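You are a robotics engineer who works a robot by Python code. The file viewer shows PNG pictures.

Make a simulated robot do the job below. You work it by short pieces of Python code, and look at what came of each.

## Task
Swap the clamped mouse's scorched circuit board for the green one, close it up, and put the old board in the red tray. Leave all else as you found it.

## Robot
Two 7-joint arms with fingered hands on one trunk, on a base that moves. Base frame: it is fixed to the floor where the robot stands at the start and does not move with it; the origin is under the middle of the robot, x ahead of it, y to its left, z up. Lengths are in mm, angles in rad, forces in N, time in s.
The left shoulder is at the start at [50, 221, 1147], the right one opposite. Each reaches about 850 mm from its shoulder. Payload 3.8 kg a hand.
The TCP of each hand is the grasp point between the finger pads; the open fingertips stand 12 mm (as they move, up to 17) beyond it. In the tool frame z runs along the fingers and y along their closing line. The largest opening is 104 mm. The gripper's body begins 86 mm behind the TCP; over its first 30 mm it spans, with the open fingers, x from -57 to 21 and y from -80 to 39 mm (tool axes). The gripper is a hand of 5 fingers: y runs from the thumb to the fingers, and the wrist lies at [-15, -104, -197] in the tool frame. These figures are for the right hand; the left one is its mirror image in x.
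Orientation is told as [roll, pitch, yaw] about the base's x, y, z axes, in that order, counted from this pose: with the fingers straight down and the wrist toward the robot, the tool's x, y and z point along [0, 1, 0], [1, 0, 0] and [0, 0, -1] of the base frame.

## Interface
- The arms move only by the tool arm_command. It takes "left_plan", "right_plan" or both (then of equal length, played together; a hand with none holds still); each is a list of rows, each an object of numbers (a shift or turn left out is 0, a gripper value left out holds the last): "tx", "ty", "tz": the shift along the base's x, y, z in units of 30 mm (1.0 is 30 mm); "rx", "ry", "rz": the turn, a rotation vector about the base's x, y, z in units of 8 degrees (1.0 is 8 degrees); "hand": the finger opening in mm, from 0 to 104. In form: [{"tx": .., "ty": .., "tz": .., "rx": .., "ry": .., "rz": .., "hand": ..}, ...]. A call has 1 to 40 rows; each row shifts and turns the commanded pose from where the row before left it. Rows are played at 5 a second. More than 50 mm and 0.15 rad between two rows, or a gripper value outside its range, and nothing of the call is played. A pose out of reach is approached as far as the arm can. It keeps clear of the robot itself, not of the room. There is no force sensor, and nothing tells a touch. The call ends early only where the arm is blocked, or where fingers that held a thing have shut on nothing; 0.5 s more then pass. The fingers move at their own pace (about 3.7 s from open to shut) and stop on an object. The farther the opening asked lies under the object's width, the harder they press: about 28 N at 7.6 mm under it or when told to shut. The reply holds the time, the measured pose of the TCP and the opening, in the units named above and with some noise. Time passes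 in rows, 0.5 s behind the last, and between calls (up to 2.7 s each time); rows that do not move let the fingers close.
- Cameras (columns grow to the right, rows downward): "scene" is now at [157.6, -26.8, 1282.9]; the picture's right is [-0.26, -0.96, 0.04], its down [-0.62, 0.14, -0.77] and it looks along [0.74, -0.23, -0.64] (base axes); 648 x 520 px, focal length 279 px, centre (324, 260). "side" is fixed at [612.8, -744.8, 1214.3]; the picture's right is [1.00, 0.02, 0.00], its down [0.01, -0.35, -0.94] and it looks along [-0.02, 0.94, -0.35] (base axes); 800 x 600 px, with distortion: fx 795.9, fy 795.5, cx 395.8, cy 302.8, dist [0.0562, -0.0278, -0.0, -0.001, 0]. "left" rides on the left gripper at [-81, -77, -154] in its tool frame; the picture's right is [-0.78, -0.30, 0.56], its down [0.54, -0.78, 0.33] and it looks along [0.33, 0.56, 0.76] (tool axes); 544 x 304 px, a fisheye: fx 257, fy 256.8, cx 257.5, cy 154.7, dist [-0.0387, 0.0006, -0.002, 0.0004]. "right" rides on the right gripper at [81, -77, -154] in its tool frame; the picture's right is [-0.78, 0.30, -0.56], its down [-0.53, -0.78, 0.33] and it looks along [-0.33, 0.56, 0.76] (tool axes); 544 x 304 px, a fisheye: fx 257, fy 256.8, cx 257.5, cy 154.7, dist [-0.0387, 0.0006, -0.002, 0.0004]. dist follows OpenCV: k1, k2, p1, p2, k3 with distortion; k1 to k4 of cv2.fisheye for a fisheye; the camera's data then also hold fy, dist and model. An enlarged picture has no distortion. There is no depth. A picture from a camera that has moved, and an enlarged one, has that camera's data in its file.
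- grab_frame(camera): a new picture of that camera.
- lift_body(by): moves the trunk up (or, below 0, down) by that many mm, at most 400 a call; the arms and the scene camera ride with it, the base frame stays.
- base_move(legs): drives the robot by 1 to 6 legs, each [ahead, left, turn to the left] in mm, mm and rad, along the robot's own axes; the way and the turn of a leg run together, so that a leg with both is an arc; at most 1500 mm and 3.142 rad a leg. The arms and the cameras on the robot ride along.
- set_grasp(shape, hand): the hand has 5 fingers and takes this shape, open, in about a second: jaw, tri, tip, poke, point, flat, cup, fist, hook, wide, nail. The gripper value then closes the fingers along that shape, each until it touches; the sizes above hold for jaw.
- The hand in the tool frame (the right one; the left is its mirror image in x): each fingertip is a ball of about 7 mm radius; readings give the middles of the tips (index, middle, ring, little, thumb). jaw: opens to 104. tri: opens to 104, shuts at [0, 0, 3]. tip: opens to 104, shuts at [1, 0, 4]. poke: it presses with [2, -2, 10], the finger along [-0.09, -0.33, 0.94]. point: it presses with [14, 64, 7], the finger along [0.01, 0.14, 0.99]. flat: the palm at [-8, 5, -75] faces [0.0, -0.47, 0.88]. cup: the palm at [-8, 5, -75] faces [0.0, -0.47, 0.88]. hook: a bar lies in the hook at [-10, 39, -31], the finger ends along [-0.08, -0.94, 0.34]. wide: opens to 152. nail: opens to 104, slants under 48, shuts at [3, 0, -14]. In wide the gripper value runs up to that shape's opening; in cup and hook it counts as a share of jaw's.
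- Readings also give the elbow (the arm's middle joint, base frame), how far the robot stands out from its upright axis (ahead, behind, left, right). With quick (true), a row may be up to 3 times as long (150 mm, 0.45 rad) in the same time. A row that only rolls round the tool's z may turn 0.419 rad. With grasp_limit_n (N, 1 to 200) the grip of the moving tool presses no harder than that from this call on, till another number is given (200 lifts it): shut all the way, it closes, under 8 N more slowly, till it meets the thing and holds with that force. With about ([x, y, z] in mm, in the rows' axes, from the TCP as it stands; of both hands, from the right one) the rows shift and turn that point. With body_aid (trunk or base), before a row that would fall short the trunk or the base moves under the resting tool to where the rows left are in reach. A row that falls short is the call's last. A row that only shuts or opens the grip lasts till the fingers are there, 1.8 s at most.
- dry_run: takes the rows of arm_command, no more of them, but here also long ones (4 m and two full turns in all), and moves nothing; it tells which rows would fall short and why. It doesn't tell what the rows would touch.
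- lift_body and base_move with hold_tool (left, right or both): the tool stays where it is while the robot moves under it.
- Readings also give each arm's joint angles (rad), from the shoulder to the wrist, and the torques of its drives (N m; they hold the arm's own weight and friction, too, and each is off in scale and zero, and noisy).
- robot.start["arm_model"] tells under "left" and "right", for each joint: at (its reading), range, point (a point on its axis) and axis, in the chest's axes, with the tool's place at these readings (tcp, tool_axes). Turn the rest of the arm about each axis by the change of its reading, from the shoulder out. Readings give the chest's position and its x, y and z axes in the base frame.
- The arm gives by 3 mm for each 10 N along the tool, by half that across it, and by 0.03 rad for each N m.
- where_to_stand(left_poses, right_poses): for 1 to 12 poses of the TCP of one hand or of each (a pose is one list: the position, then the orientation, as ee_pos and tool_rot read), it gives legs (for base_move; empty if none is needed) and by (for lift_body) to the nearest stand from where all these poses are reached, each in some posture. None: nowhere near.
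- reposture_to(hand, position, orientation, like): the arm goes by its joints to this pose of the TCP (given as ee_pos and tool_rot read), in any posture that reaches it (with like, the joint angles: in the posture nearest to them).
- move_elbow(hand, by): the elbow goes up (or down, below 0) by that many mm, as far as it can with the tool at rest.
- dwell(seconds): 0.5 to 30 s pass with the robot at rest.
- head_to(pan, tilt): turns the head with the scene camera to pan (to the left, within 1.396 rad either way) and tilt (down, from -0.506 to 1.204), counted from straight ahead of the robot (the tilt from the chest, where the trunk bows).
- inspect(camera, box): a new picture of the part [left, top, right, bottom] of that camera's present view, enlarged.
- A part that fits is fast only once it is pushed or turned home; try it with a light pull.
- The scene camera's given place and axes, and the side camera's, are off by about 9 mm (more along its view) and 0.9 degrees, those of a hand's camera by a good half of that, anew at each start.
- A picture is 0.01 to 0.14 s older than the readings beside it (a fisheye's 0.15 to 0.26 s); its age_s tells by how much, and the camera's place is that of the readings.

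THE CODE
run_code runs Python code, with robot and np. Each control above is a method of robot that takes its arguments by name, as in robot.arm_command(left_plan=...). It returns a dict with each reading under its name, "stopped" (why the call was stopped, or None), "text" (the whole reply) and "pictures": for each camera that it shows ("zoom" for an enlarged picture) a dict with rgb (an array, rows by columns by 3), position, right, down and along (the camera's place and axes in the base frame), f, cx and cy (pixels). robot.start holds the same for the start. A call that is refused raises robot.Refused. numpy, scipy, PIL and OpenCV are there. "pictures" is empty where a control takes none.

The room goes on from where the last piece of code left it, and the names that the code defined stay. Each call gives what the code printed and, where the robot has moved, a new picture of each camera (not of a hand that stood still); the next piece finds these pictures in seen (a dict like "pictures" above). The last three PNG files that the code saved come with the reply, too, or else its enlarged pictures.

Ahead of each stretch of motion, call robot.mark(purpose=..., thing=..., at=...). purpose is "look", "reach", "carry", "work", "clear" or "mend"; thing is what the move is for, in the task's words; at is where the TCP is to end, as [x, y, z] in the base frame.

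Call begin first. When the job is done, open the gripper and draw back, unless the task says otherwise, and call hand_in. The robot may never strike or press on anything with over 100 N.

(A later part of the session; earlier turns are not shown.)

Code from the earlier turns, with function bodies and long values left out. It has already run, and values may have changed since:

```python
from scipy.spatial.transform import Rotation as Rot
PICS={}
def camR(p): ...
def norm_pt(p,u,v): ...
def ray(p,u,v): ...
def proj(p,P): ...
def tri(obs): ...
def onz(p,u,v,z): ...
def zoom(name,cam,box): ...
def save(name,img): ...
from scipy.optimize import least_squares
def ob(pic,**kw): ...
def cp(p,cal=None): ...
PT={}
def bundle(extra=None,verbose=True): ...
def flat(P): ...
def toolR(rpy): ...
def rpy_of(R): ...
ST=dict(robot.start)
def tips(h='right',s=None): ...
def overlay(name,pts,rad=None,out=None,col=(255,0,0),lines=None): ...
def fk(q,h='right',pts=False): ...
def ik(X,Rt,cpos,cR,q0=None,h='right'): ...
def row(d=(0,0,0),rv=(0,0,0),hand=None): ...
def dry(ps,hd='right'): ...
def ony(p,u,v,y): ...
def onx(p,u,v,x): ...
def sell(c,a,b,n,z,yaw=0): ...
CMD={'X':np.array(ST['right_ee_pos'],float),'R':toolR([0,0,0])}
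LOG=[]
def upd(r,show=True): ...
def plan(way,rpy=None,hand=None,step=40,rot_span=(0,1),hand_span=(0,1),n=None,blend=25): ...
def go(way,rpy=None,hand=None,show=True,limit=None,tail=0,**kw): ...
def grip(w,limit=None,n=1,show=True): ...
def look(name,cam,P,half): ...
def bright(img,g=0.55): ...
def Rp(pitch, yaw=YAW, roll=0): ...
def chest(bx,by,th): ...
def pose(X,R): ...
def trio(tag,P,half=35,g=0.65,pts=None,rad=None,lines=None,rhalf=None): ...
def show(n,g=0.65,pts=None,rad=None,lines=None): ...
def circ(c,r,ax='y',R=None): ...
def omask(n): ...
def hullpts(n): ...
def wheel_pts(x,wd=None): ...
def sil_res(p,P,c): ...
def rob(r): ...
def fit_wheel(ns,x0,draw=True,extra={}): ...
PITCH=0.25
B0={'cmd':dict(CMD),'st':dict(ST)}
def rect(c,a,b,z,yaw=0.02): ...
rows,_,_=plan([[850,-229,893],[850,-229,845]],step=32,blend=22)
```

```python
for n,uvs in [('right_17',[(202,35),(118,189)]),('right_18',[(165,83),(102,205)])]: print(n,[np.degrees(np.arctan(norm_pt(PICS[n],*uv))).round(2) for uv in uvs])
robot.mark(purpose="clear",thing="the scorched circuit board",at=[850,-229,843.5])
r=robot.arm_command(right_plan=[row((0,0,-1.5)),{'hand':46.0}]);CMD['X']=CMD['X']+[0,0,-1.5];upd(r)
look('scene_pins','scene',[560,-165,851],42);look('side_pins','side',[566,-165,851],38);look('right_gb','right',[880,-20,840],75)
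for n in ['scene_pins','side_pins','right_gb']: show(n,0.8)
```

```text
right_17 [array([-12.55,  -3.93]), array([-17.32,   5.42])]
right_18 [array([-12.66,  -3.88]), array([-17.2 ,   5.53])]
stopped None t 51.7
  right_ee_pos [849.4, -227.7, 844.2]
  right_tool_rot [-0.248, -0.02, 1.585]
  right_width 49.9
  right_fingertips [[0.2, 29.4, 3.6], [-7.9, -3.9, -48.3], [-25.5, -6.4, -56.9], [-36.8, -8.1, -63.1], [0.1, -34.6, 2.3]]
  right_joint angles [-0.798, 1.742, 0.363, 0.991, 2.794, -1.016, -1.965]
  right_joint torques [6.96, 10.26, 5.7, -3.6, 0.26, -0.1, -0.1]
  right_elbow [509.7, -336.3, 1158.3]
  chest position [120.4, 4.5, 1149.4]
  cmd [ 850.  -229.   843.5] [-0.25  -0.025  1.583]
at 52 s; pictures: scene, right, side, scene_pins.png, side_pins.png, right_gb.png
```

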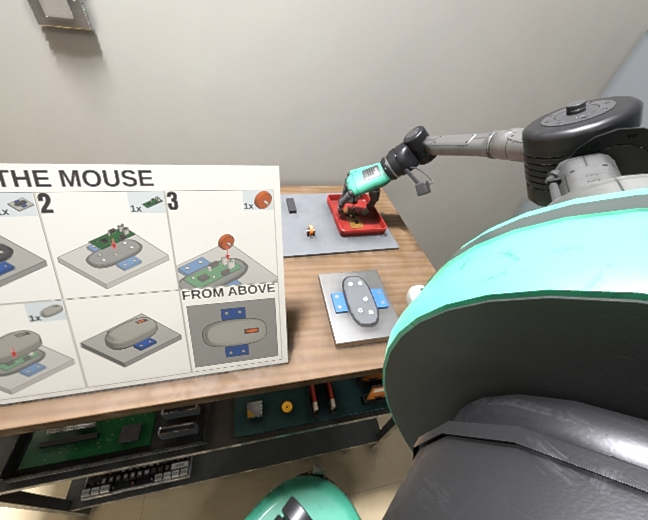

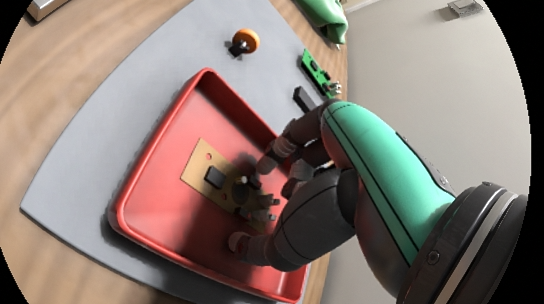

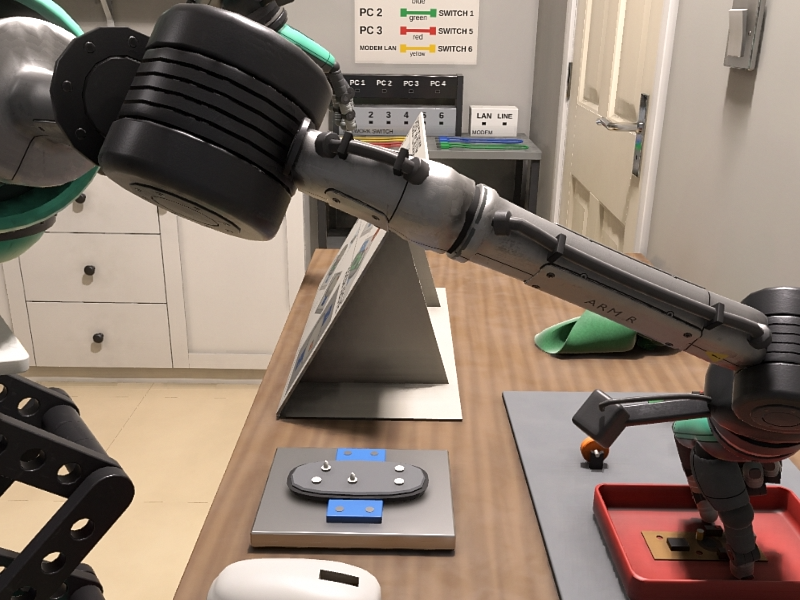

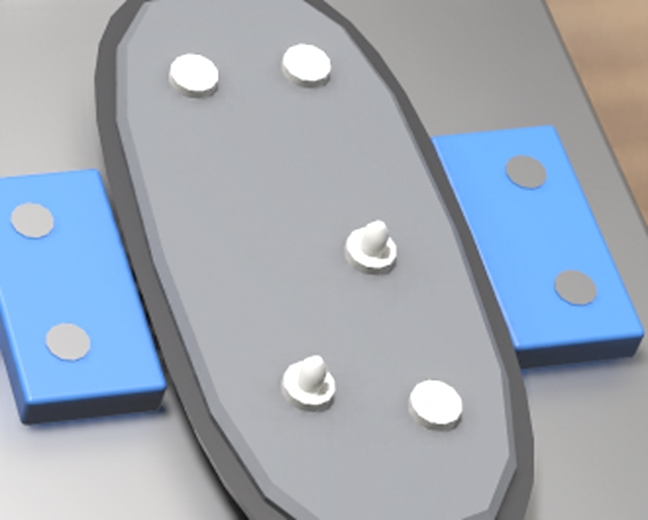

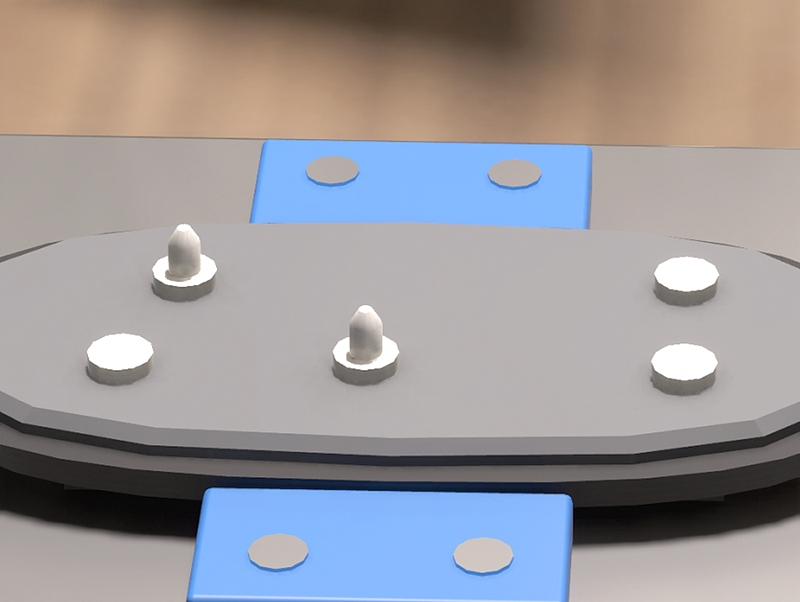

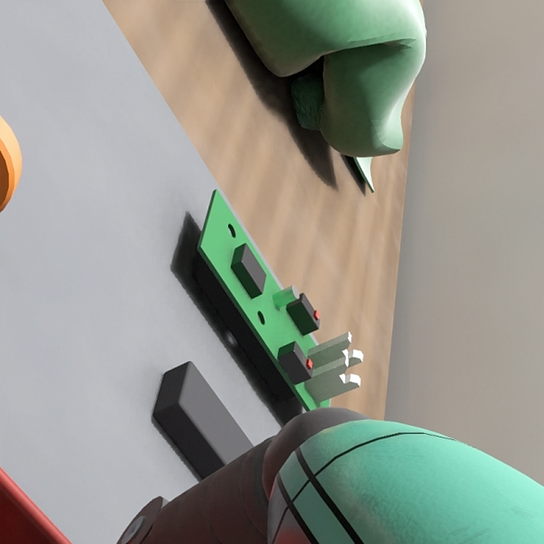

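```python
way=[[850,-229,888],[909.5,0,888],[909.5,0,864]]
rows,_,_=plan(way,Rp(PITCH,yaw=0.018,roll=0.025),step=32,blend=18)
print(robot.dry_run(right_plan=rows+[row((0,0,-18))])['text'].split('\n')[0])
robot.mark(purpose="reach",thing="the green circuit board",at=[909.5,1,848])
r=go(way,Rp(PITCH,yaw=0.018,roll=0.025),step=32,blend=18,tail=1)
look('side_19','side',[903,0,848],42);look('right_19','right',[900,0,845],52)
show('side_19',pts=tips()[[0,4]],rad=7);show('right_19',pts=tips()[[0,4]],rad=7)
```

```text
right hand would fall short: row 12, 13, 15 (row 12: joint 1, 5 at its end (1 is at the shoulder); short by 16.0 mm and 0.0 rad; another posture of the arm reaches the last pose; with body_aid the robot looks for a place from which the rows are in reach)
stopped None t 54.6
  right_ee_pos [904.3, -12.7, 887.6]
  right_tool_rot [-0.247, -0.024, 1.583]
  right_width 46.8
  right_fingertips [[0.2, 29.4, 3.6], [-7.9, -3.9, -48.3], [-25.3, -7.6, -54.7], [-37.3, -7.8, -61.9], [0.2, -31.3, 3.0]]
  right_joint angles [-1.155, 2.206, 0.696, 0.838, 2.878, -0.883, -1.663]
  right_joint torques [15.61, 3.6, 6.19, -3.83, 0.45, 0.27, -0.11]
  right_elbow [568.7, -213.4, 1172.4]
  chest position [120.4, 3.9, 1150.0]
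  cmd [909.5   0.  864. ] [-0.25  -0.025  1.589]
at 55 s; pictures: scene, right, side, side_19.png, right_19.png
```

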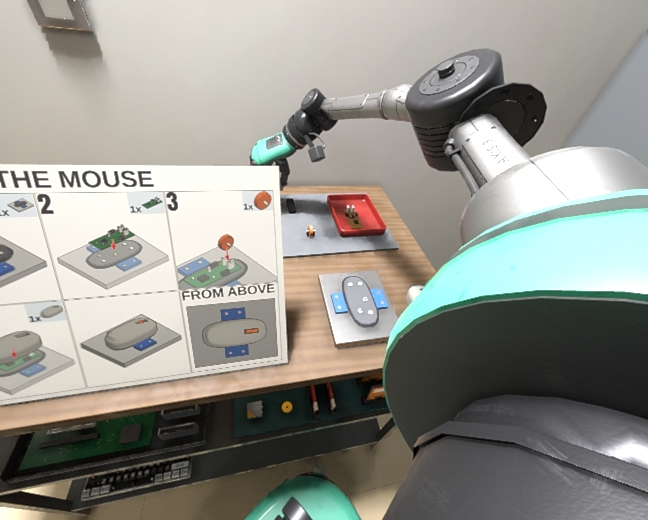

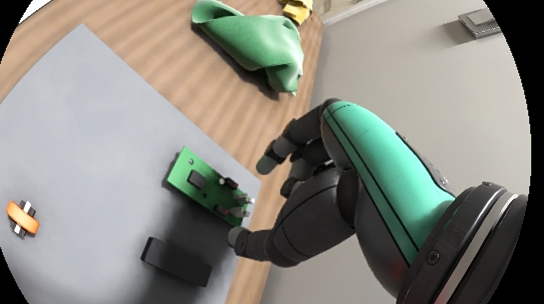

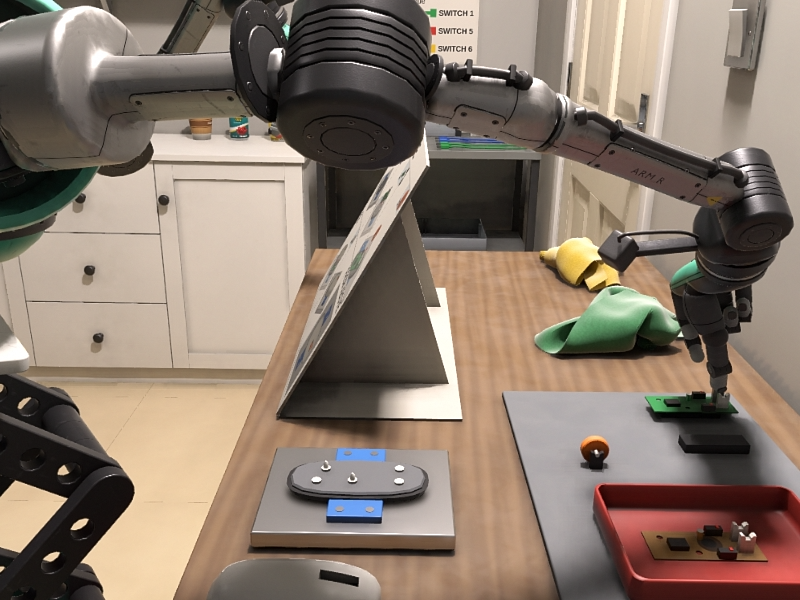

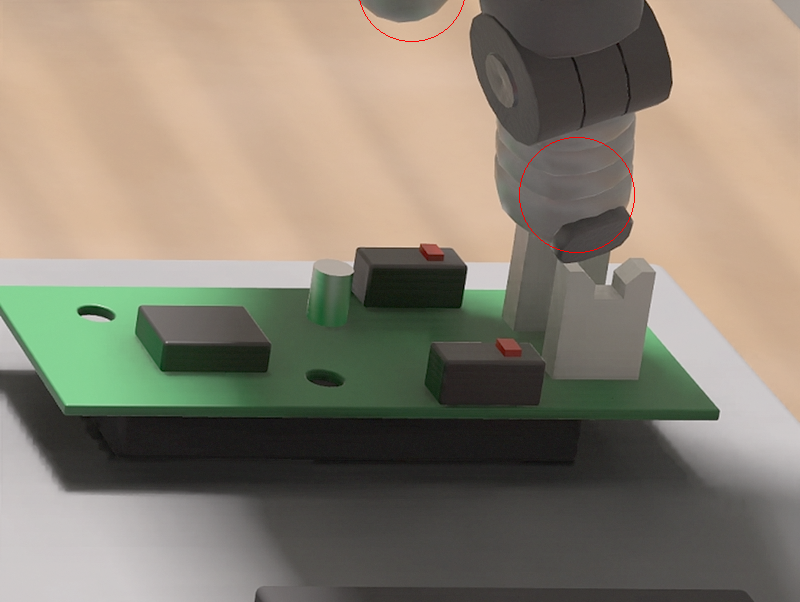

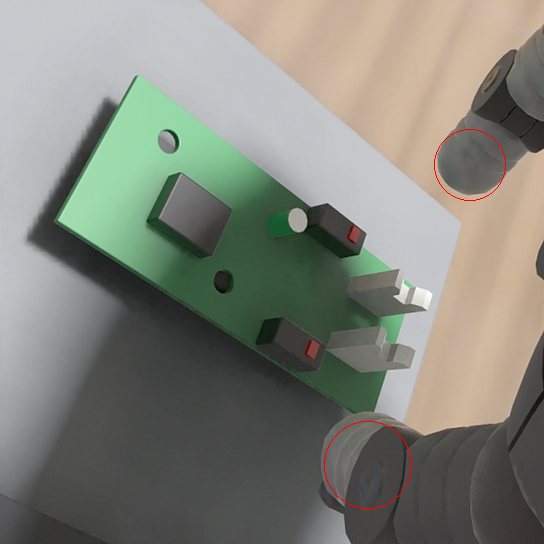

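```python
print([l for l in LOG[-1]['text'].split('\n') if not l.startswith(('left','right_'))])
CMD['X']=np.array(ST['right_ee_pos'],float);CMD['R']=toolR(ST['right_tool_rot'])
c0=np.array(ST['chest position']);cR=np.array(ST['chest axes']).T
for pt in (.25,.35,.42,.5):
    print(pt,dry([pose([909,1,880],Rp(pt,roll=.025)),pose([909,1,847],Rp(pt,roll=.025)),pose([909,1,880],Rp(pt,roll=.025)),pose([580,-165,890],Rp(pt,roll=.025)),pose([580,-165,857],Rp(pt,roll=.025))])['text'].split('\n')[0])
    for dz in (0,-50):
        q,e,mg,P=ik([909,1,847],Rp(pt,roll=.025),c0+[0,0,dz],cR,q0=ST['right_joint angles']); print('  A',dz,round(e,1),q.round(2),mg.round(2),P[3].round())
    q,e,mg,P=ik([909,1,847],Rp(pt,roll=.025),c0,cR,q0=[1.1,.8,-.6,.8,1.5,-1.1,-1.4]); print('  B',round(e,1),q.round(2),mg.min().round(2),P[3].round())
    q,e,mg,P=ik([580,-165,858],Rp(pt,roll=.025),c0,cR,q0=B0['st']['right_joint angles']); print('  M',round(e,1),q.round(2),mg.min().round(2),P[3].round())
```

```text
['time_s: 54.6', 'right hand out of reach, approached as far as the arm can: row 12 (row 12: joint 1, 5 at its end (1 is at the shoulder); short by 15.0 mm and 0.0 rad)', "right joints allow a turn about the tool's z of: [1.047, 0.0]", 'trunk travel left (down, up): [-225.0, 231.0]', 'robot x, y, heading: [110.6, -0.7, 0.647]', 'stands out: [673.0, 361.0, 392.0, 616.0]', 'chest position: [120.4, 3.9, 1150.0]', 'chest axes: [[0.7884, 0.5987, -0.1415], [-0.6047, 0.7964, 0.0003], [0.1129, 0.0853, 0.9899]]', 'head pan, tilt: [-0.85, 0.681]']
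0.25 right hand would fall short: row 1, 2, 3 (row 1: joint 1, 5 at its end (1 is at the shoulder); short by 13.0 mm and 0.0 rad; another posture of the arm reaches the last pose; with body_aid the robot looks for a place from which the rows are in reach)
  A 0 18.3 [-1.15  2.2   0.65  0.96  2.86 -0.71 -1.64] [0.   0.36 1.92 0.92 0.   1.3  1.36] [ 570. -214. 1173.]
  A -50 1.2 [-1.15  2.24  0.71  0.81  2.86 -0.89 -1.63] [0.   0.33 1.85 0.78 0.   1.12 1.37] [ 572. -205. 1126.]
  B 0.0 [ 1.13  0.83 -0.6   0.72  1.54 -1.19 -1.43] 0.68 [ 559. -196. 1050.]
  M 0.0 [-0.61  0.44  0.99  2.31  1.46 -1.48 -1.22] 0.2 [ 247. -362.  948.]
0.35 right hand would fall short: row 2 (row 2: joint 1, 5 at its end (1 is at the shoulder); short by 20.0 mm and 0.0 rad; another posture of the arm reaches the last pose; with body_aid the robot looks for a place from which the rows are in reach)
  A 0 9.5 [-1.15  2.17  0.66  1.01  2.86 -0.62 -1.72] [0.   0.39 1.9  0.97 0.   1.38 1.29] [ 568. -223. 1171.]
  A -50 0.0 [-1.14  2.13  0.81  0.97  2.68 -0.75 -1.6 ] [0.02 0.43 1.75 0.94 0.19 1.25 1.41] [ 565. -232. 1125.]
  B 0.0 [ 0.98  0.88 -0.5   0.91  1.49 -1.1  -1.4 ] 0.87 [ 547. -220. 1032.]
  M 0.0 [-0.6   0.34  0.99  2.37  1.41 -1.45 -1.31] 0.15 [ 226. -346.  936.]
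0.42 right hand would fall short: row 2 (row 2: joint 1, 5 at its end (1 is at the shoulder); short by 8.0 mm and 0.0 rad; another posture of the arm reaches the last pose; with body_aid the robot looks for a place from which the rows are in reach)
  A 0 4.5 [-1.15  2.15  0.67  1.05  2.86 -0.56 -1.77] [0.   0.42 1.89 1.02 0.   1.45 1.23] [ 566. -230. 1170.]
  A -50 0.0 [-1.09  2.09  0.78  1.07  2.64 -0.65 -1.6 ] [0.06 0.48 1.79 1.04 0.23 1.36 1.4 ] [ 560. -245. 1129.]
  B 0.0 [ 0.89  0.89 -0.43  1.01  1.44 -1.05 -1.38] 0.96 [ 538. -232. 1022.]
  M 0.0 [-0.59  0.27  1.    2.4   1.37 -1.43 -1.38] 0.11 [ 211. -333.  929.]
0.5 every row is in reach
  A 0 0.2 [-1.15  2.11  0.69  1.11  2.86 -0.47 -1.84] [0.   0.46 1.88 1.08 0.   1.54 1.16] [ 563. -241. 1168.]
  A -50 0.0 [-1.05  2.05  0.75  1.17  2.59 -0.54 -1.61] [0.11 0.52 1.82 1.14 0.28 1.47 1.39] [ 555. -258. 1131.]
  B 0.0 [ 0.79  0.9  -0.35  1.11  1.39 -0.98 -1.38] 1.03 [ 529. -243. 1011.]
  M 0.0 [-0.59  0.19  1.    2.44  1.34 -1.39 -1.47] 0.08 [ 193. -318.  923.]
at 55 s; pictures: scene, side
```

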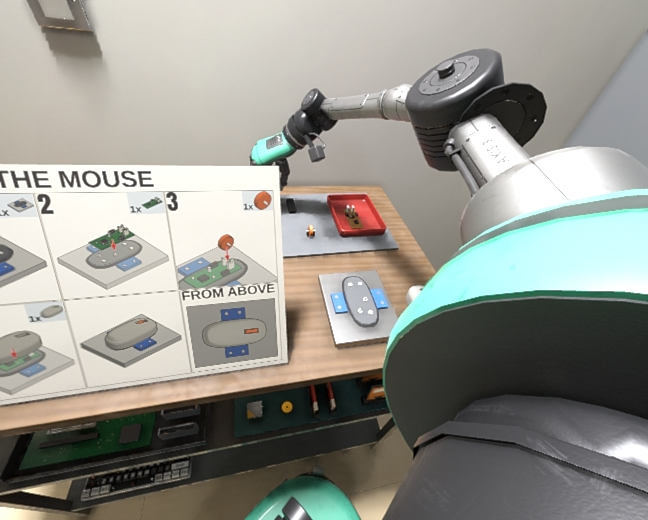

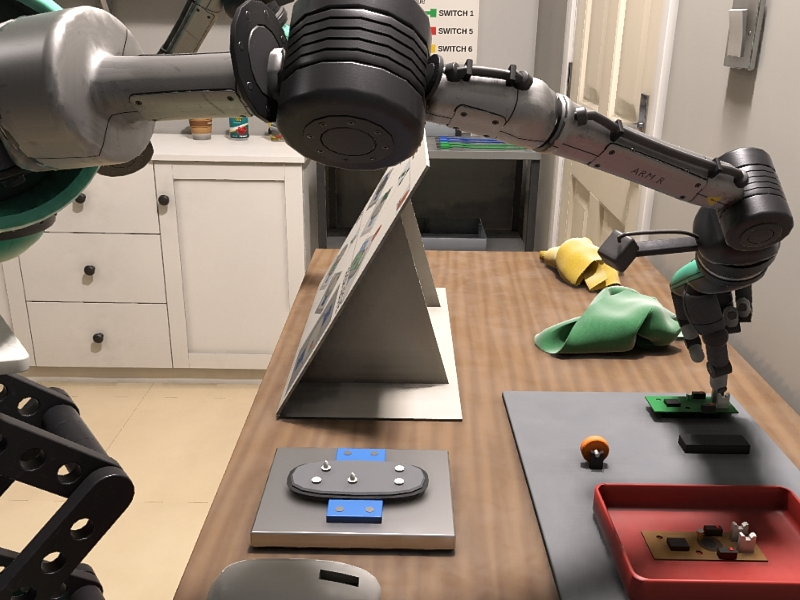

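```python
robot.mark(purpose="reach",thing="the green circuit board",at=[909.5,1,848])
r=upd(robot.lift_body(by=-70,hold_tool='right'));print([l for l in r['text'].split('\n') if not l.startswith(('right_','left_j','left_f'))])
CMD['X']=np.array(ST['right_ee_pos'],float);CMD['R']=toolR(ST['right_tool_rot'])
c0=np.array(ST['chest position']);cR=np.array(ST['chest axes']).T
for pt in (.2,.25,.3):
    print(pt,dry([pose([909,1,880],Rp(pt,roll=.025)),pose([909,1,847],Rp(pt,roll=.025)),pose([909,1,880],Rp(pt,roll=.025)),pose([580,-165,890],Rp(pt,roll=.025)),pose([580,-165,857],Rp(pt,roll=.025))])['text'].split('\n')[0])
    q,e,mg,P=ik([909,1,847],Rp(pt,roll=.025),c0,cR,q0=ST['right_joint angles']); print('  A',round(e,1),q.round(2),mg.round(2),P[3].round())
    q,e,mg,P=ik([580,-165,858],Rp(pt,roll=.025),c0,cR,q0=B0['st']['right_joint angles']); print('  M',round(e,1),q.round(2),mg.min().round(2),P[3].round())
S=cp('side_19');H=cp('right_19')
for n,a,b in [('mm',(65,407),(55,221)),('hA',(96,313),(169,141)),('hB',(325,378),(224,281)),('btnN',(508,344),(313,349)),('btnF',(431,249),(355,234))]:
    print(n,tri([(S,*a),(H,*b)]),onz(S,*a,840.4),onz(H,*b,840.4))
```

```text
stopped None t 56.4
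  right_ee_pos [905.3, -10.7, 887.7]
  right_tool_rot [-0.249, -0.024, 1.583]
  right_width 46.8
  right_fingertips [[0.2, 29.4, 3.6], [-7.9, -3.9, -48.3], [-25.3, -7.6, -54.7], [-37.3, -7.8, -61.9], [0.2, -31.3, 3.0]]
  right_joint angles [-0.728, 2.086, 0.599, 1.061, 2.67, -0.932, -1.478]
  right_joint torques [13.09, 8.97, 7.61, -3.81, 0.54, 0.4, -0.12]
  right_elbow [569.8, -242.0, 1137.6]
  chest position [142.7, 22.1, 1077.5]
  cmd [904.3 -12.7 887.6] [-0.247 -0.024  1.583]
['time_s: 56.4', 'left_ee_pos: [466.6, 375.4, 996.8]', 'left_tool_rot: [0.0, -0.001, 0.651]', 'left_width: 103.9', 'left_shape: jaw', 'left_elbow: [167.8, 472.9, 987.6]', 'trunk travel left (down, up): [-155.0, 301.0]', 'robot x, y, heading: [110.6, -0.7, 0.647]', 'stands out: [673.0, 361.0, 417.0, 615.0]', 'chest position: [142.7, 22.1, 1077.5]', 'chest axes: [[0.774, 0.5878, -0.2355], [-0.6047, 0.7964, 0.0001], [0.1876, 0.1423, 0.9719]]', 'head pan, tilt: [-0.85, 0.681]']
0.2 every row is in reach
  A 0.0 [-1.01  2.1   0.88  0.94  2.59 -0.97 -1.47] [0.14 0.47 1.68 0.91 0.27 1.04 1.53] [ 583. -223. 1103.]
  M 0.0 [-0.63  0.55  1.26  2.37  1.73 -1.56 -1.08] 0.14 [ 277. -377.  911.]
0.25 every row is in reach
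  A 0.0 [-0.97  2.06  0.85  1.02  2.56 -0.9  -1.47] [0.18 0.5  1.72 0.99 0.3  1.11 1.53] [ 579. -234. 1106.]
  M 0.0 [-0.63  0.51  1.27  2.41  1.71 -1.55 -1.11] 0.11 [ 268. -371.  905.]
0.3 every row is in reach
  A 0.0 [-0.93  2.03  0.82  1.09  2.53 -0.83 -1.47] [0.23 0.54 1.75 1.06 0.33 1.18 1.53] [ 575. -244. 1109.]
  M 0.0 [-0.62  0.47  1.27  2.43  1.68 -1.53 -1.15] 0.08 [ 258. -366.  899.]
mm (array([854.1, -22.7, 842.8]), [0.0, 0.0]) [855.6 -18.  840.4] [855.  -21.7 840.4]
hA (array([865.1,   3.5, 843.3]), [0.0, 0.0]) [867.    9.4 840.4] [866.3   5.2 840.4]
hB (array([889.6, -13.2, 843. ]), [0.1, 0.1]) [891.6  -8.  840.4] [890.9 -12.  840.4]
btnN (array([910.4, -17.4, 850.5]), [0.1, 0.1]) [918.8   3.1 840.4] [917.3 -12.6 840.4]
btnF (array([909.3,   9.6, 850.7]), [0.1, 0.1]) [917.9  31.3 840.4] [916.4  16.1 840.4]
at 56 s; pictures: scene, left, side
```

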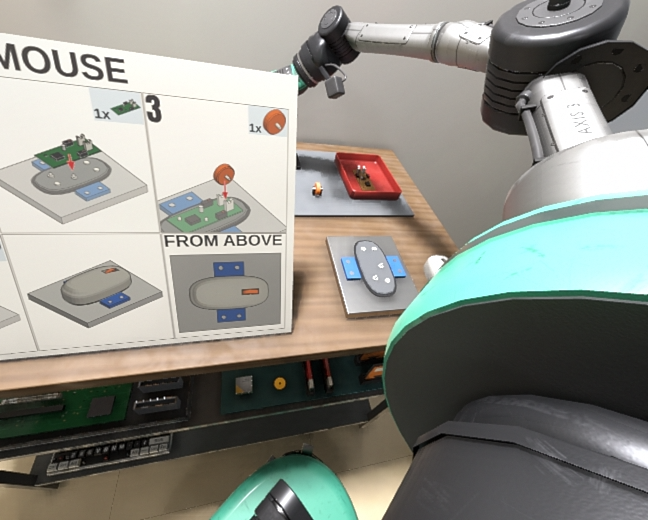

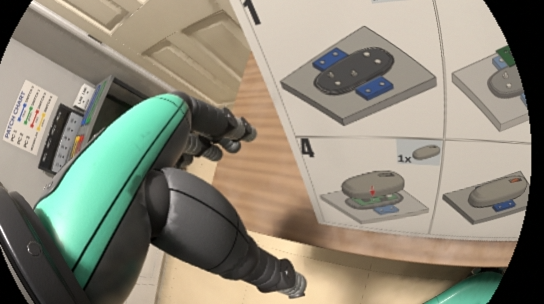

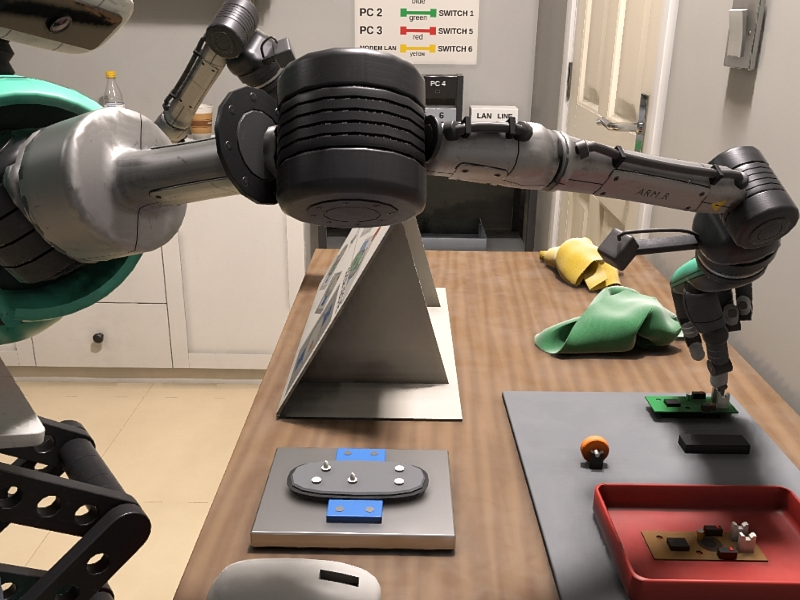

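```python
PITCH=0.2
r=go([[908,-3,875],[908,-3,858]],Rp(PITCH,yaw=0.025,roll=0.025),n=6,blend=8,tail=1)
look('side_20','side',[903,0,848],42);look('right_20','right',[898,-3,845],50)
show('side_20',pts=tips()[[0,4]],rad=7);show('right_20',pts=tips()[[0,4]],rad=7)
```

```text
stopped None t 57.9
  right_ee_pos [906.9, -2.3, 857.4]
  right_tool_rot [-0.205, -0.026, 1.6]
  right_width 46.8
  right_fingertips [[0.2, 29.4, 3.6], [-7.9, -3.9, -48.3], [-25.3, -7.6, -54.7], [-37.3, -7.8, -61.9], [0.2, -31.3, 3.0]]
  right_joint angles [-0.916, 2.119, 0.733, 0.951, 2.695, -0.97, -1.522]
  right_joint torques [14.3, 6.4, 6.92, -3.62, 0.52, 0.32, -0.1]
  right_elbow [576.9, -222.5, 1116.6]
  chest position [142.6, 20.2, 1078.2]
  cmd [908.  -3. 858.] [-0.2   -0.025  1.596]
at 58 s; pictures: scene, right, side, side_20.png, right_20.png
```

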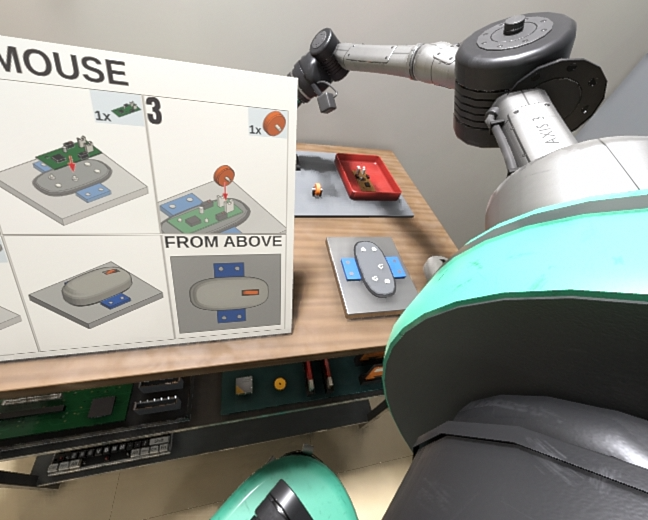

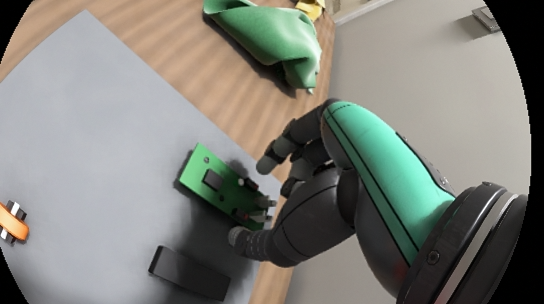

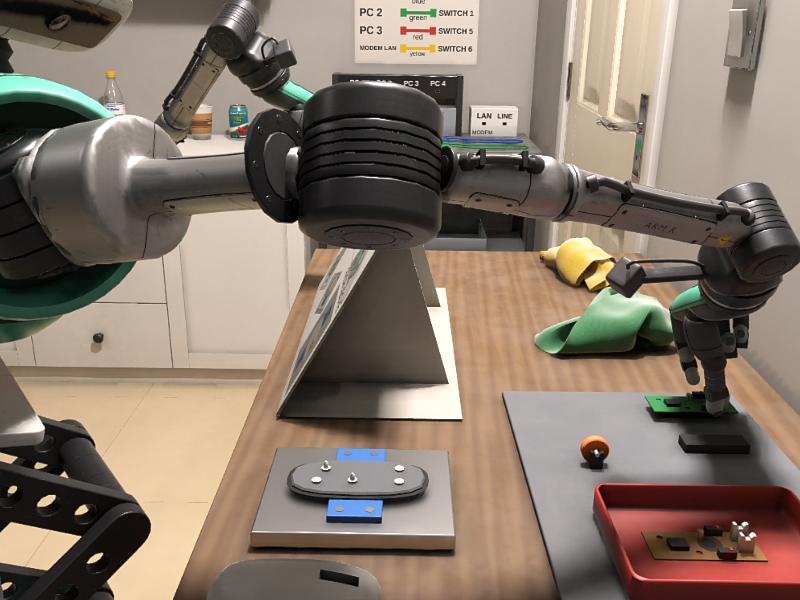

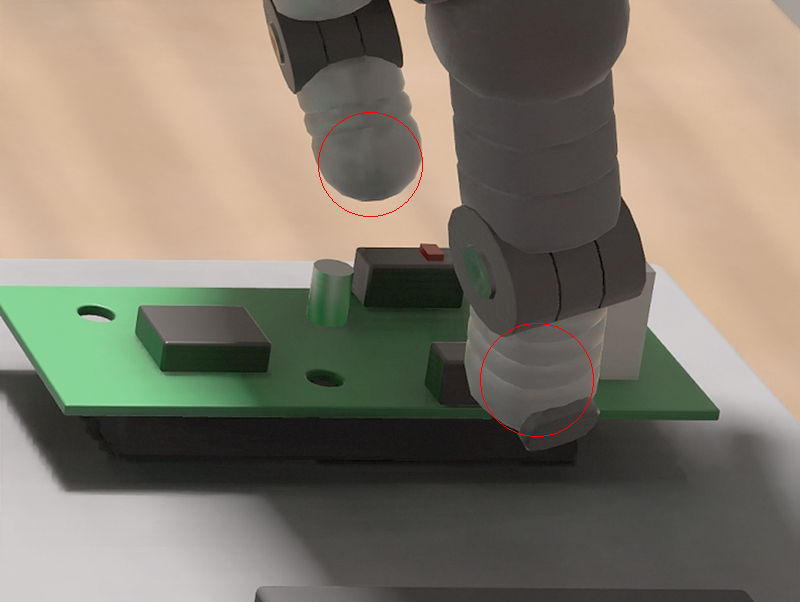

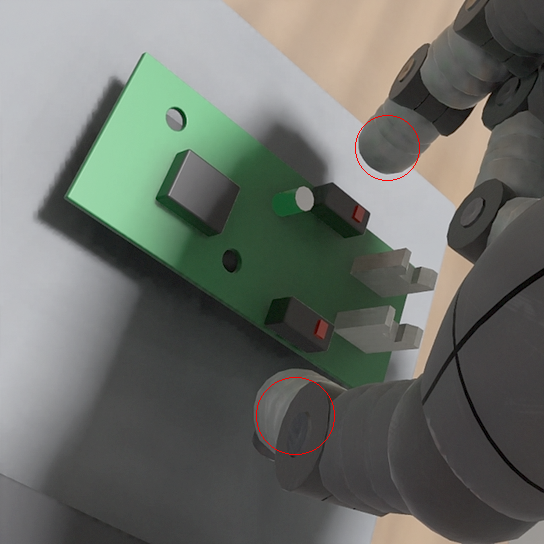

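```python
BM={'mm':(-42,-17,0),'mp':(-42,17,0),'pm':(42,-17,0),'pp':(42,17,0),'hA':(-30,9,0),'hB':(-6,-9,0),'led':(0,9,7),'bN':(15,-13,7),'bF':(15,13,7),'fN':(23.5,-9.5,16),'fF':(23.5,5.5,16)}
BM={k:np.array(v,float) for k,v in BM.items()}
VIEW={'right_15':dict(led=(256,190),bN=(272,363),bF=(323,213),fN=(363,336),fF=(384,260)),
'right_16':dict(led=(276,175),bN=(297,347),bF=(342,192),fN=(386,316),fF=(405,239)),
'right_17':dict(mp=(202,35),mm=(118,189),hA=(235,107),hB=(296,258),led=(372,193),bF=(427,208),fN=(463,306),fF=(479,244)),
'right_19':dict(mp=(137,74),mm=(55,220),hA=(169,141),hB=(224,281),led=(297,220),bN=(313,349),bF=(355,234),fN=(381,326),fF=(400,268)),
'right_20':dict(mp=(145,52),mm=(65,196),hA=(176,118),hB=(232,260.5),led=(304,199),bN=(322,330),bF=(358,213),fN=(389,305),fF=(405,247)),
'side_17':dict(mp=(85,156),mm=(57,283),pm=(689,276),pp=(687,150),hA=(165,183.5),hB=(331,249),fN=(551,143)),
'scene_17':dict(mp=(316,456),mm=(530,431),hA=(342,382),hB=(406,241),led=(300,192),bN=(402,104),bF=(237,120),fN=(367,33))}
def rayres(p,X,uv):
    o,d=ray(p,*uv); return np.cross(X-o,d)
def bpose(x): return Rot.from_euler('xyz',x[3:6]).as_matrix(),x[:3]
def fit_board(views,x0,level=False,pic=None):
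    Pp={n:(pic or {}).get(n) or cp(n) for n in views}
    def f(x):
        R,t=bpose(x); out=[rayres(Pp[n],R@BM[k]+t,uv) for n in views for k,uv in VIEW[n].items()]
        if level: out.append(x[3:5]*100)
        return np.concatenate(out)
    s=least_squares(f,x0,x_scale=[1,1,1,.02,.02,.02]); 
    print(views,s.x[:3].round(2),'rpy deg',np.degrees(s.x[3:]).round(2),'rms',np.sqrt(np.mean(s.fun**2)*3).round(2)); return s.x
# refine the model's raised points
keys=['led','bN','bF','fN','fF','hA','hB'];groups=[['right_17','side_17','scene_17'],['right_19'],['right_20']]
def f(x):
    M=dict(BM);M.update({k:x[3*i:3*i+3] for i,k in enumerate(keys)});out=[];o=3*len(keys)
    for j,g in enumerate(groups):
        R,t=bpose(x[o+6*j:o+6*j+6])
        for n in g:
            sh={'right_17':x[-6:-3],'scene_17':x[-3:]}.get(n,0);p=cp(n)
            out+=[rayres(p,R@M[k]+t+sh,uv) for k,uv in VIEW[n].items()]
    return np.concatenate(out+[x[-6:]*0.1])
s=least_squares(f,np.r_[np.concatenate([BM[k] for k in keys]),568,-166,876,0,0,0,897,-3,841,0,0,0,897,-3,841,0,0,0,np.zeros(6)])
for i,k in enumerate(keys): BM[k]=s.x[3*i:3*i+3];print(k,BM[k].round(2))
for n,x0 in [('right_15',[568,-165,851]),('right_16',[568,-165,851]),('right_19',[897,-3,841]),('right_20',[897,-3,841])]:
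    x=fit_board([n],np.r_[x0,0,0,0],True); print('   tcp-board',(PICS[n]['st']['right_ee_pos']-x[:3]).round(1))
x=fit_board(['right_17'],np.r_[568,-166,876,0,0,0]);print('   tcp-board',(PICS['right_17']['st']['right_ee_pos']-x[:3]).round(1))
x=fit_board(['side_17','scene_17'],np.r_[568,-166,876,0,0,0]);print('   tcp-board',(PICS['right_17']['st']['right_ee_pos']-x[:3]).round(1))
```

```text
led [0.96 8.15 6.45]
bN [ 16.36 -13.81   5.84]
bF [15.97 14.01  6.08]
fN [23.33 -6.36 15.86]
fF [22.44  7.38 16.92]
hA [-29.88   9.13   0.03]
hB [-5.77 -9.13  0.04]
['right_15'] [ 568.53 -166.11  849.24] rpy deg [-0.01 -0.01 -0.97] rms 0.23
   tcp-board [ 9.  1. 10.]
['right_16'] [ 569.37 -163.26  851.18] rpy deg [0.   0.   2.18] rms 0.2
   tcp-board [12.8 -0.9  6.6]
['right_19'] [896.37  -2.51 840.46] rpy deg [-0.01 -0.06  2.65] rms 0.27
   tcp-board [  7.9 -10.2  47.1]
['right_20'] [8.9631e+02 4.6000e-01 8.3970e+02] rpy deg [-0.02 -0.04  2.78] rms 0.26
   tcp-board [10.6 -2.8 17.7]
['right_17'] [ 568.29 -164.05  876.14] rpy deg [-0.55 -3.28  1.27] rms 0.23
   tcp-board [14.  -1.5  7.6]
['side_17', 'scene_17'] [ 567.14 -165.36  875.12] rpy deg [ 0.81 -1.73  0.79] rms 0.48
   tcp-board [15.2 -0.1  8.6]
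at 58 s; pictures: none, as the robot has not moved
```

```python
r=go([CMD['X']+[1.5,3,-10.6]],Rp(PITCH,yaw=0.035,roll=0.025),n=4,hand=41,tail=1)
look('side_21','side',[903,0,848],42);look('right_21','right',[898,-3,845],50)
show('side_21',pts=tips()[[0,4]],rad=7);show('right_21',pts=tips()[[0,4]],rad=7)
```

```text
stopped None t 59.1
  right_ee_pos [909.0, -0.3, 847.4]
  right_tool_rot [-0.197, -0.027, 1.61]
  right_width 42.0
  right_fingertips [[0.3, 27.3, 4.3], [-8.2, -3.6, -47.4], [-25.3, -7.6, -54.7], [-35.5, -7.9, -61.2], [0.1, -27.9, 2.9]]
  right_joint angles [-0.967, 2.14, 0.754, 0.911, 2.724, -0.979, -1.552]
  right_joint torques [14.15, 5.63, 6.91, -3.93, 0.61, 0.19, -0.16]
  right_elbow [584.9, -213.7, 1114.4]
  chest position [142.6, 20.2, 1078.2]
  cmd [909.5   0.  847.4] [-0.2   -0.025  1.606]
at 59 s; pictures: scene, right, side, side_21.png, right_21.png
```

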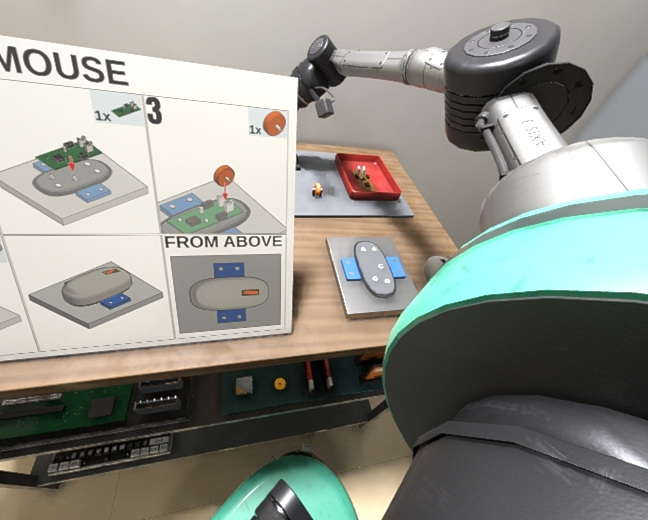

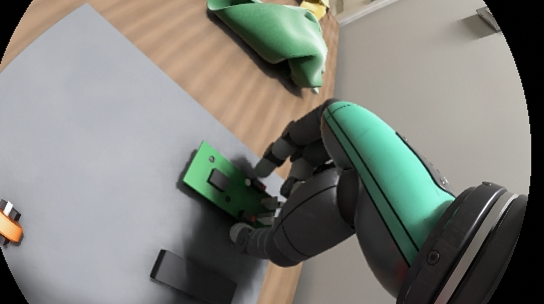

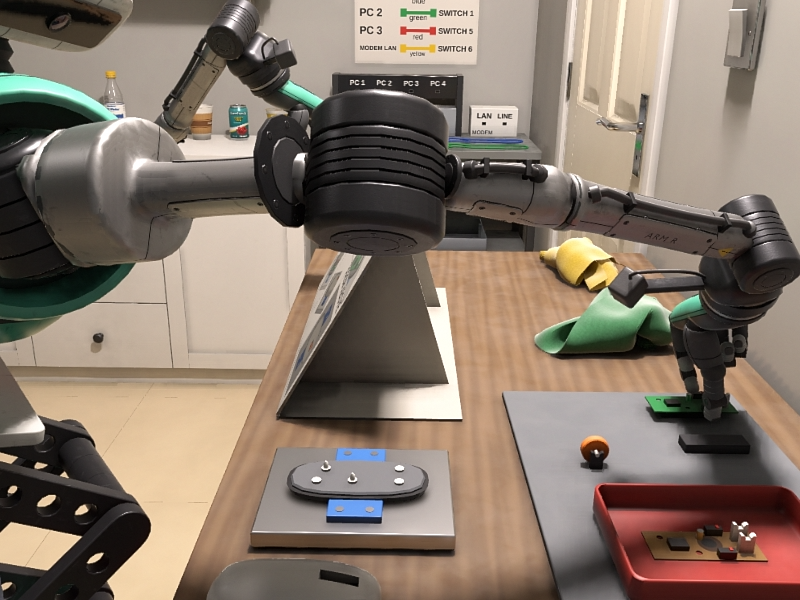

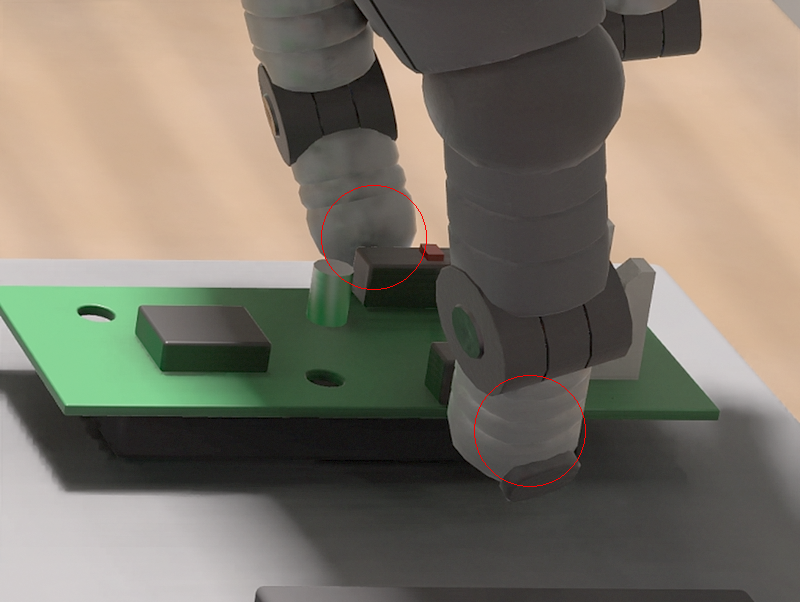

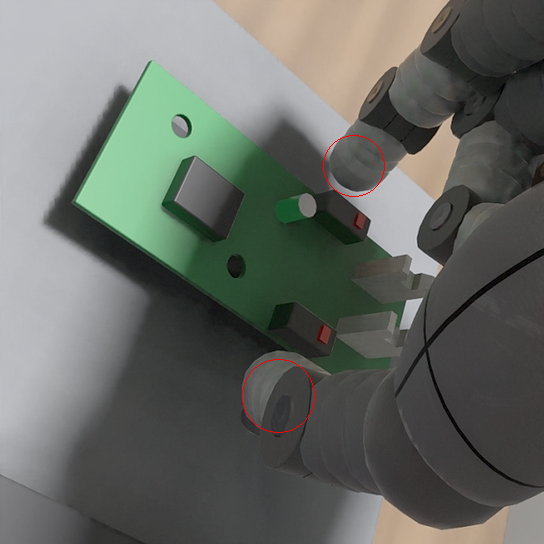

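```python
r=grip(0,limit=6,n=2)
look('side_22','side',[903,0,848],42);look('right_22','right',[898,-3,845],50)
if 24<ST['right_width']<33:
    robot.mark(purpose="carry",thing="the green circuit board",at=[582,-165,858])
    r=go([CMD['X']+[0,0,25]],n=5)
    look('side_23','side',[903,0,860],42);look('right_23','right',[898,-3,870],50)
    show('right_22');show('side_23');show('right_23')
else: show('side_22');show('right_22')
```

```text
stopped None t 60.8
  right_ee_pos [909.0, -0.4, 847.4]
  right_tool_rot [-0.197, -0.027, 1.61]
  right_width 28.9
  right_fingertips [[0.3, 22.1, 4.7], [-8.2, -4.4, -53.8], [-23.9, -7.2, -62.2], [-36.3, -8.0, -67.4], [-0.2, -21.7, 2.7]]
  right_joint angles [-0.967, 2.14, 0.754, 0.911, 2.724, -0.979, -1.552]
  right_joint torques [14.51, 5.4, 6.71, -3.69, 0.45, 0.17, -0.11]
  right_elbow [584.9, -213.7, 1114.4]
  chest position [142.5, 20.2, 1078.2]
  cmd [909.5   0.  847.4] [-0.2   -0.025  1.606]
stopped None t 62.1
  right_ee_pos [910.1, -0.4, 873.7]
  right_tool_rot [-0.197, -0.027, 1.61]
  right_width 29.7
  right_fingertips [[0.5, 21.0, 4.7], [-7.9, -2.4, -58.9], [-25.1, -3.9, -64.8], [-36.8, -5.2, -70.7], [-0.1, -23.3, 2.2]]
  right_joint angles [-0.911, 2.142, 0.749, 0.908, 2.697, -1.021, -1.513]
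  right_joint torques [14.36, 5.79, 7.17, -4.07, 0.56, 0.16, -0.15]
  right_elbow [585.3, -216.0, 1119.5]
  chest position [142.5, 20.2, 1078.2]
  cmd [909.5   0.  872.4] [-0.2   -0.025  1.606]
at 62 s; pictures: scene, right, side, right_22.png, side_23.png, right_23.png
```

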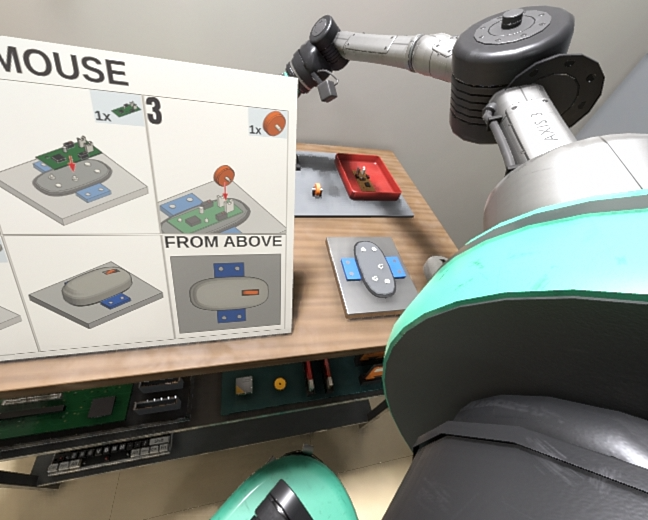

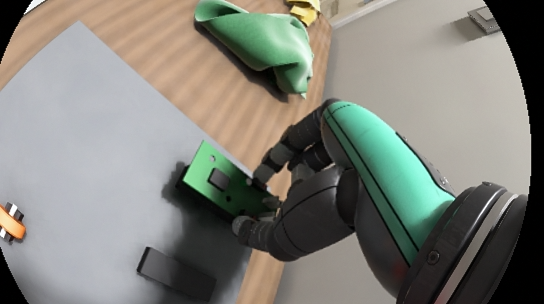

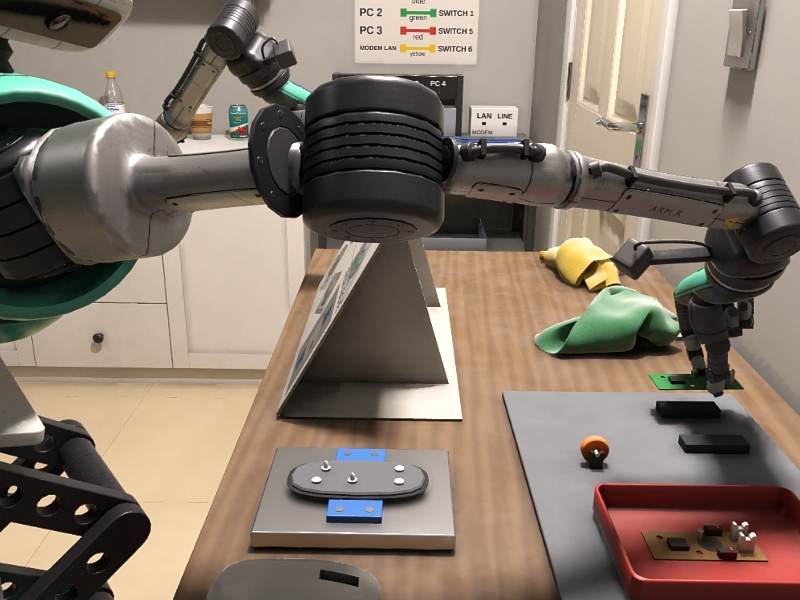

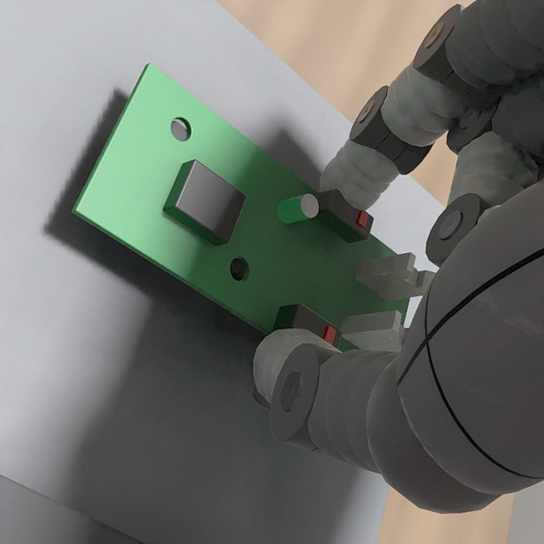

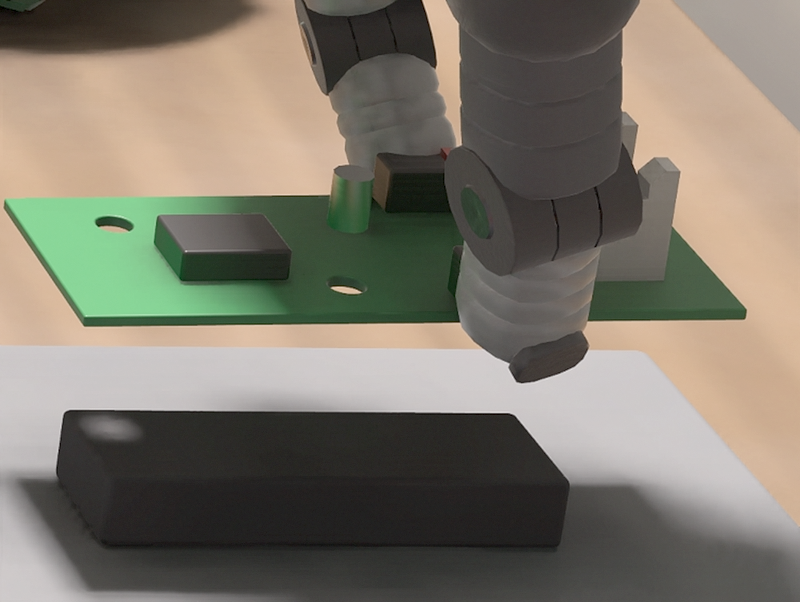

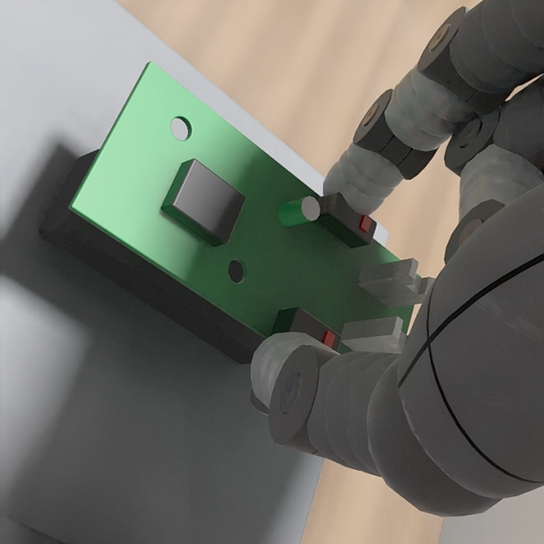

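```python
VIEW['right_23']=dict(mp=(149,61),mm=(69,206),hA=(181,128),hB=(237.5,271),led=(311,208),bN=(329,339),bF=(366,223),fN=(398,315),fF=(414,257))
VIEW['side_23']=dict(mp=(5,198),mm=(85,317),pm=(747,310),hA=(114,224),hB=(347,285),led=(355,172))
x1=fit_board(['right_23'],np.r_[897,0,866,0,0,0]);x2=fit_board(['side_23'],np.r_[897,0,866,0,0,0])
def fit_board2(views,x0,sig=1.5,pic=None):
    Pp={n:(pic or {}).get(n) or cp(n) for n in views}
    def f(x):
        R,t=bpose(x); out=[rayres(Pp[n],R@BM[k]+t+x[6+3*i:9+3*i],uv)/0.2 for i,n in enumerate(views) for k,uv in VIEW[n].items()]
        return np.concatenate(out+[x[6:]/sig])
    s=least_squares(f,np.r_[x0[:6],np.zeros(3*len(views))],x_scale=[1,1,1,.02,.02,.02]+[1]*3*len(views))
    print(views,s.x[:3].round(2),'rpy deg',np.degrees(s.x[3:6]).round(2),'shift',s.x[6:].round(1),'rms',(0.2*np.sqrt(np.mean(s.fun**2)*3)).round(2)); return s.x
x=fit_board2(['right_23','side_23'],x1)
Rb,tb=bpose(x)
dv=PT['pinB']-PT['pinA'];YP=np.arctan2(dv[1],dv[0])-np.arctan2(-18,24);print('pin yaw',np.degrees(YP))
dR=Rot.from_euler('z',0.012).as_matrix()@Rb.T
off=dR@(np.array(ST['right_ee_pos'])-tb);print(off)
tgt=np.array([568.5,-165,864.5])+off
way=[[760,-120,897],[tgt[0],tgt[1],888],tgt]
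rows,_,_=plan(way,dR@CMD['R'],step=32,blend=40)
t=robot.dry_run(right_plan=rows+[row((0,0,-14))])['text'].split('\n')[0];print(t,tgt)
if t.startswith('every'):
    r=go(way,dR@CMD['R'],step=32,blend=40,tail=1)
    trio('24',[564,-165,856],45,rhalf=56)
```

```text
['right_23'] [ 8.9816e+02 -4.3000e-01  8.6640e+02] rpy deg [ 0.92 -2.99  2.22] rms 0.29
['side_23'] [898.34   1.11 866.69] rpy deg [ 2.16 -1.26  2.58] rms 0.41
['right_23', 'side_23'] [ 8.9771e+02 -5.6000e-01  8.6720e+02] rpy deg [ 1.58 -1.21  3.04] shift [-0.1 -0.2 -0.2  0.1  0.2  0.2] rms 0.39
pin yaw 0.6074982092960816
[12.52157255 -0.17072157  6.25334067]
every row is in reach [ 581.02157255 -165.17072157  870.75334067]
stopped None t 66.3
  right_ee_pos [581.2, -165.1, 869.6]
  right_tool_rot [-0.177, 0.006, 1.572]
  right_width 29.7
  right_fingertips [[0.5, 21.0, 4.7], [-7.9, -2.4, -58.9], [-25.1, -3.9, -64.8], [-36.8, -5.2, -70.7], [-0.1, -23.3, 2.2]]
  right_joint angles [-0.445, 0.557, 1.232, 2.377, 1.663, -1.742, -0.988]
  right_joint torques [-0.78, 7.83, 5.67, 1.3, 0.42, 0.58, -0.12]
  right_elbow [303.8, -357.8, 881.3]
  chest position [142.0, 21.8, 1077.8]
  cmd [ 581.  -165.2  870.8] [-0.179  0.003  1.564]
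at 66 s; pictures: scene, right, side, scene_24.png, side_24.png, right_24.png
```

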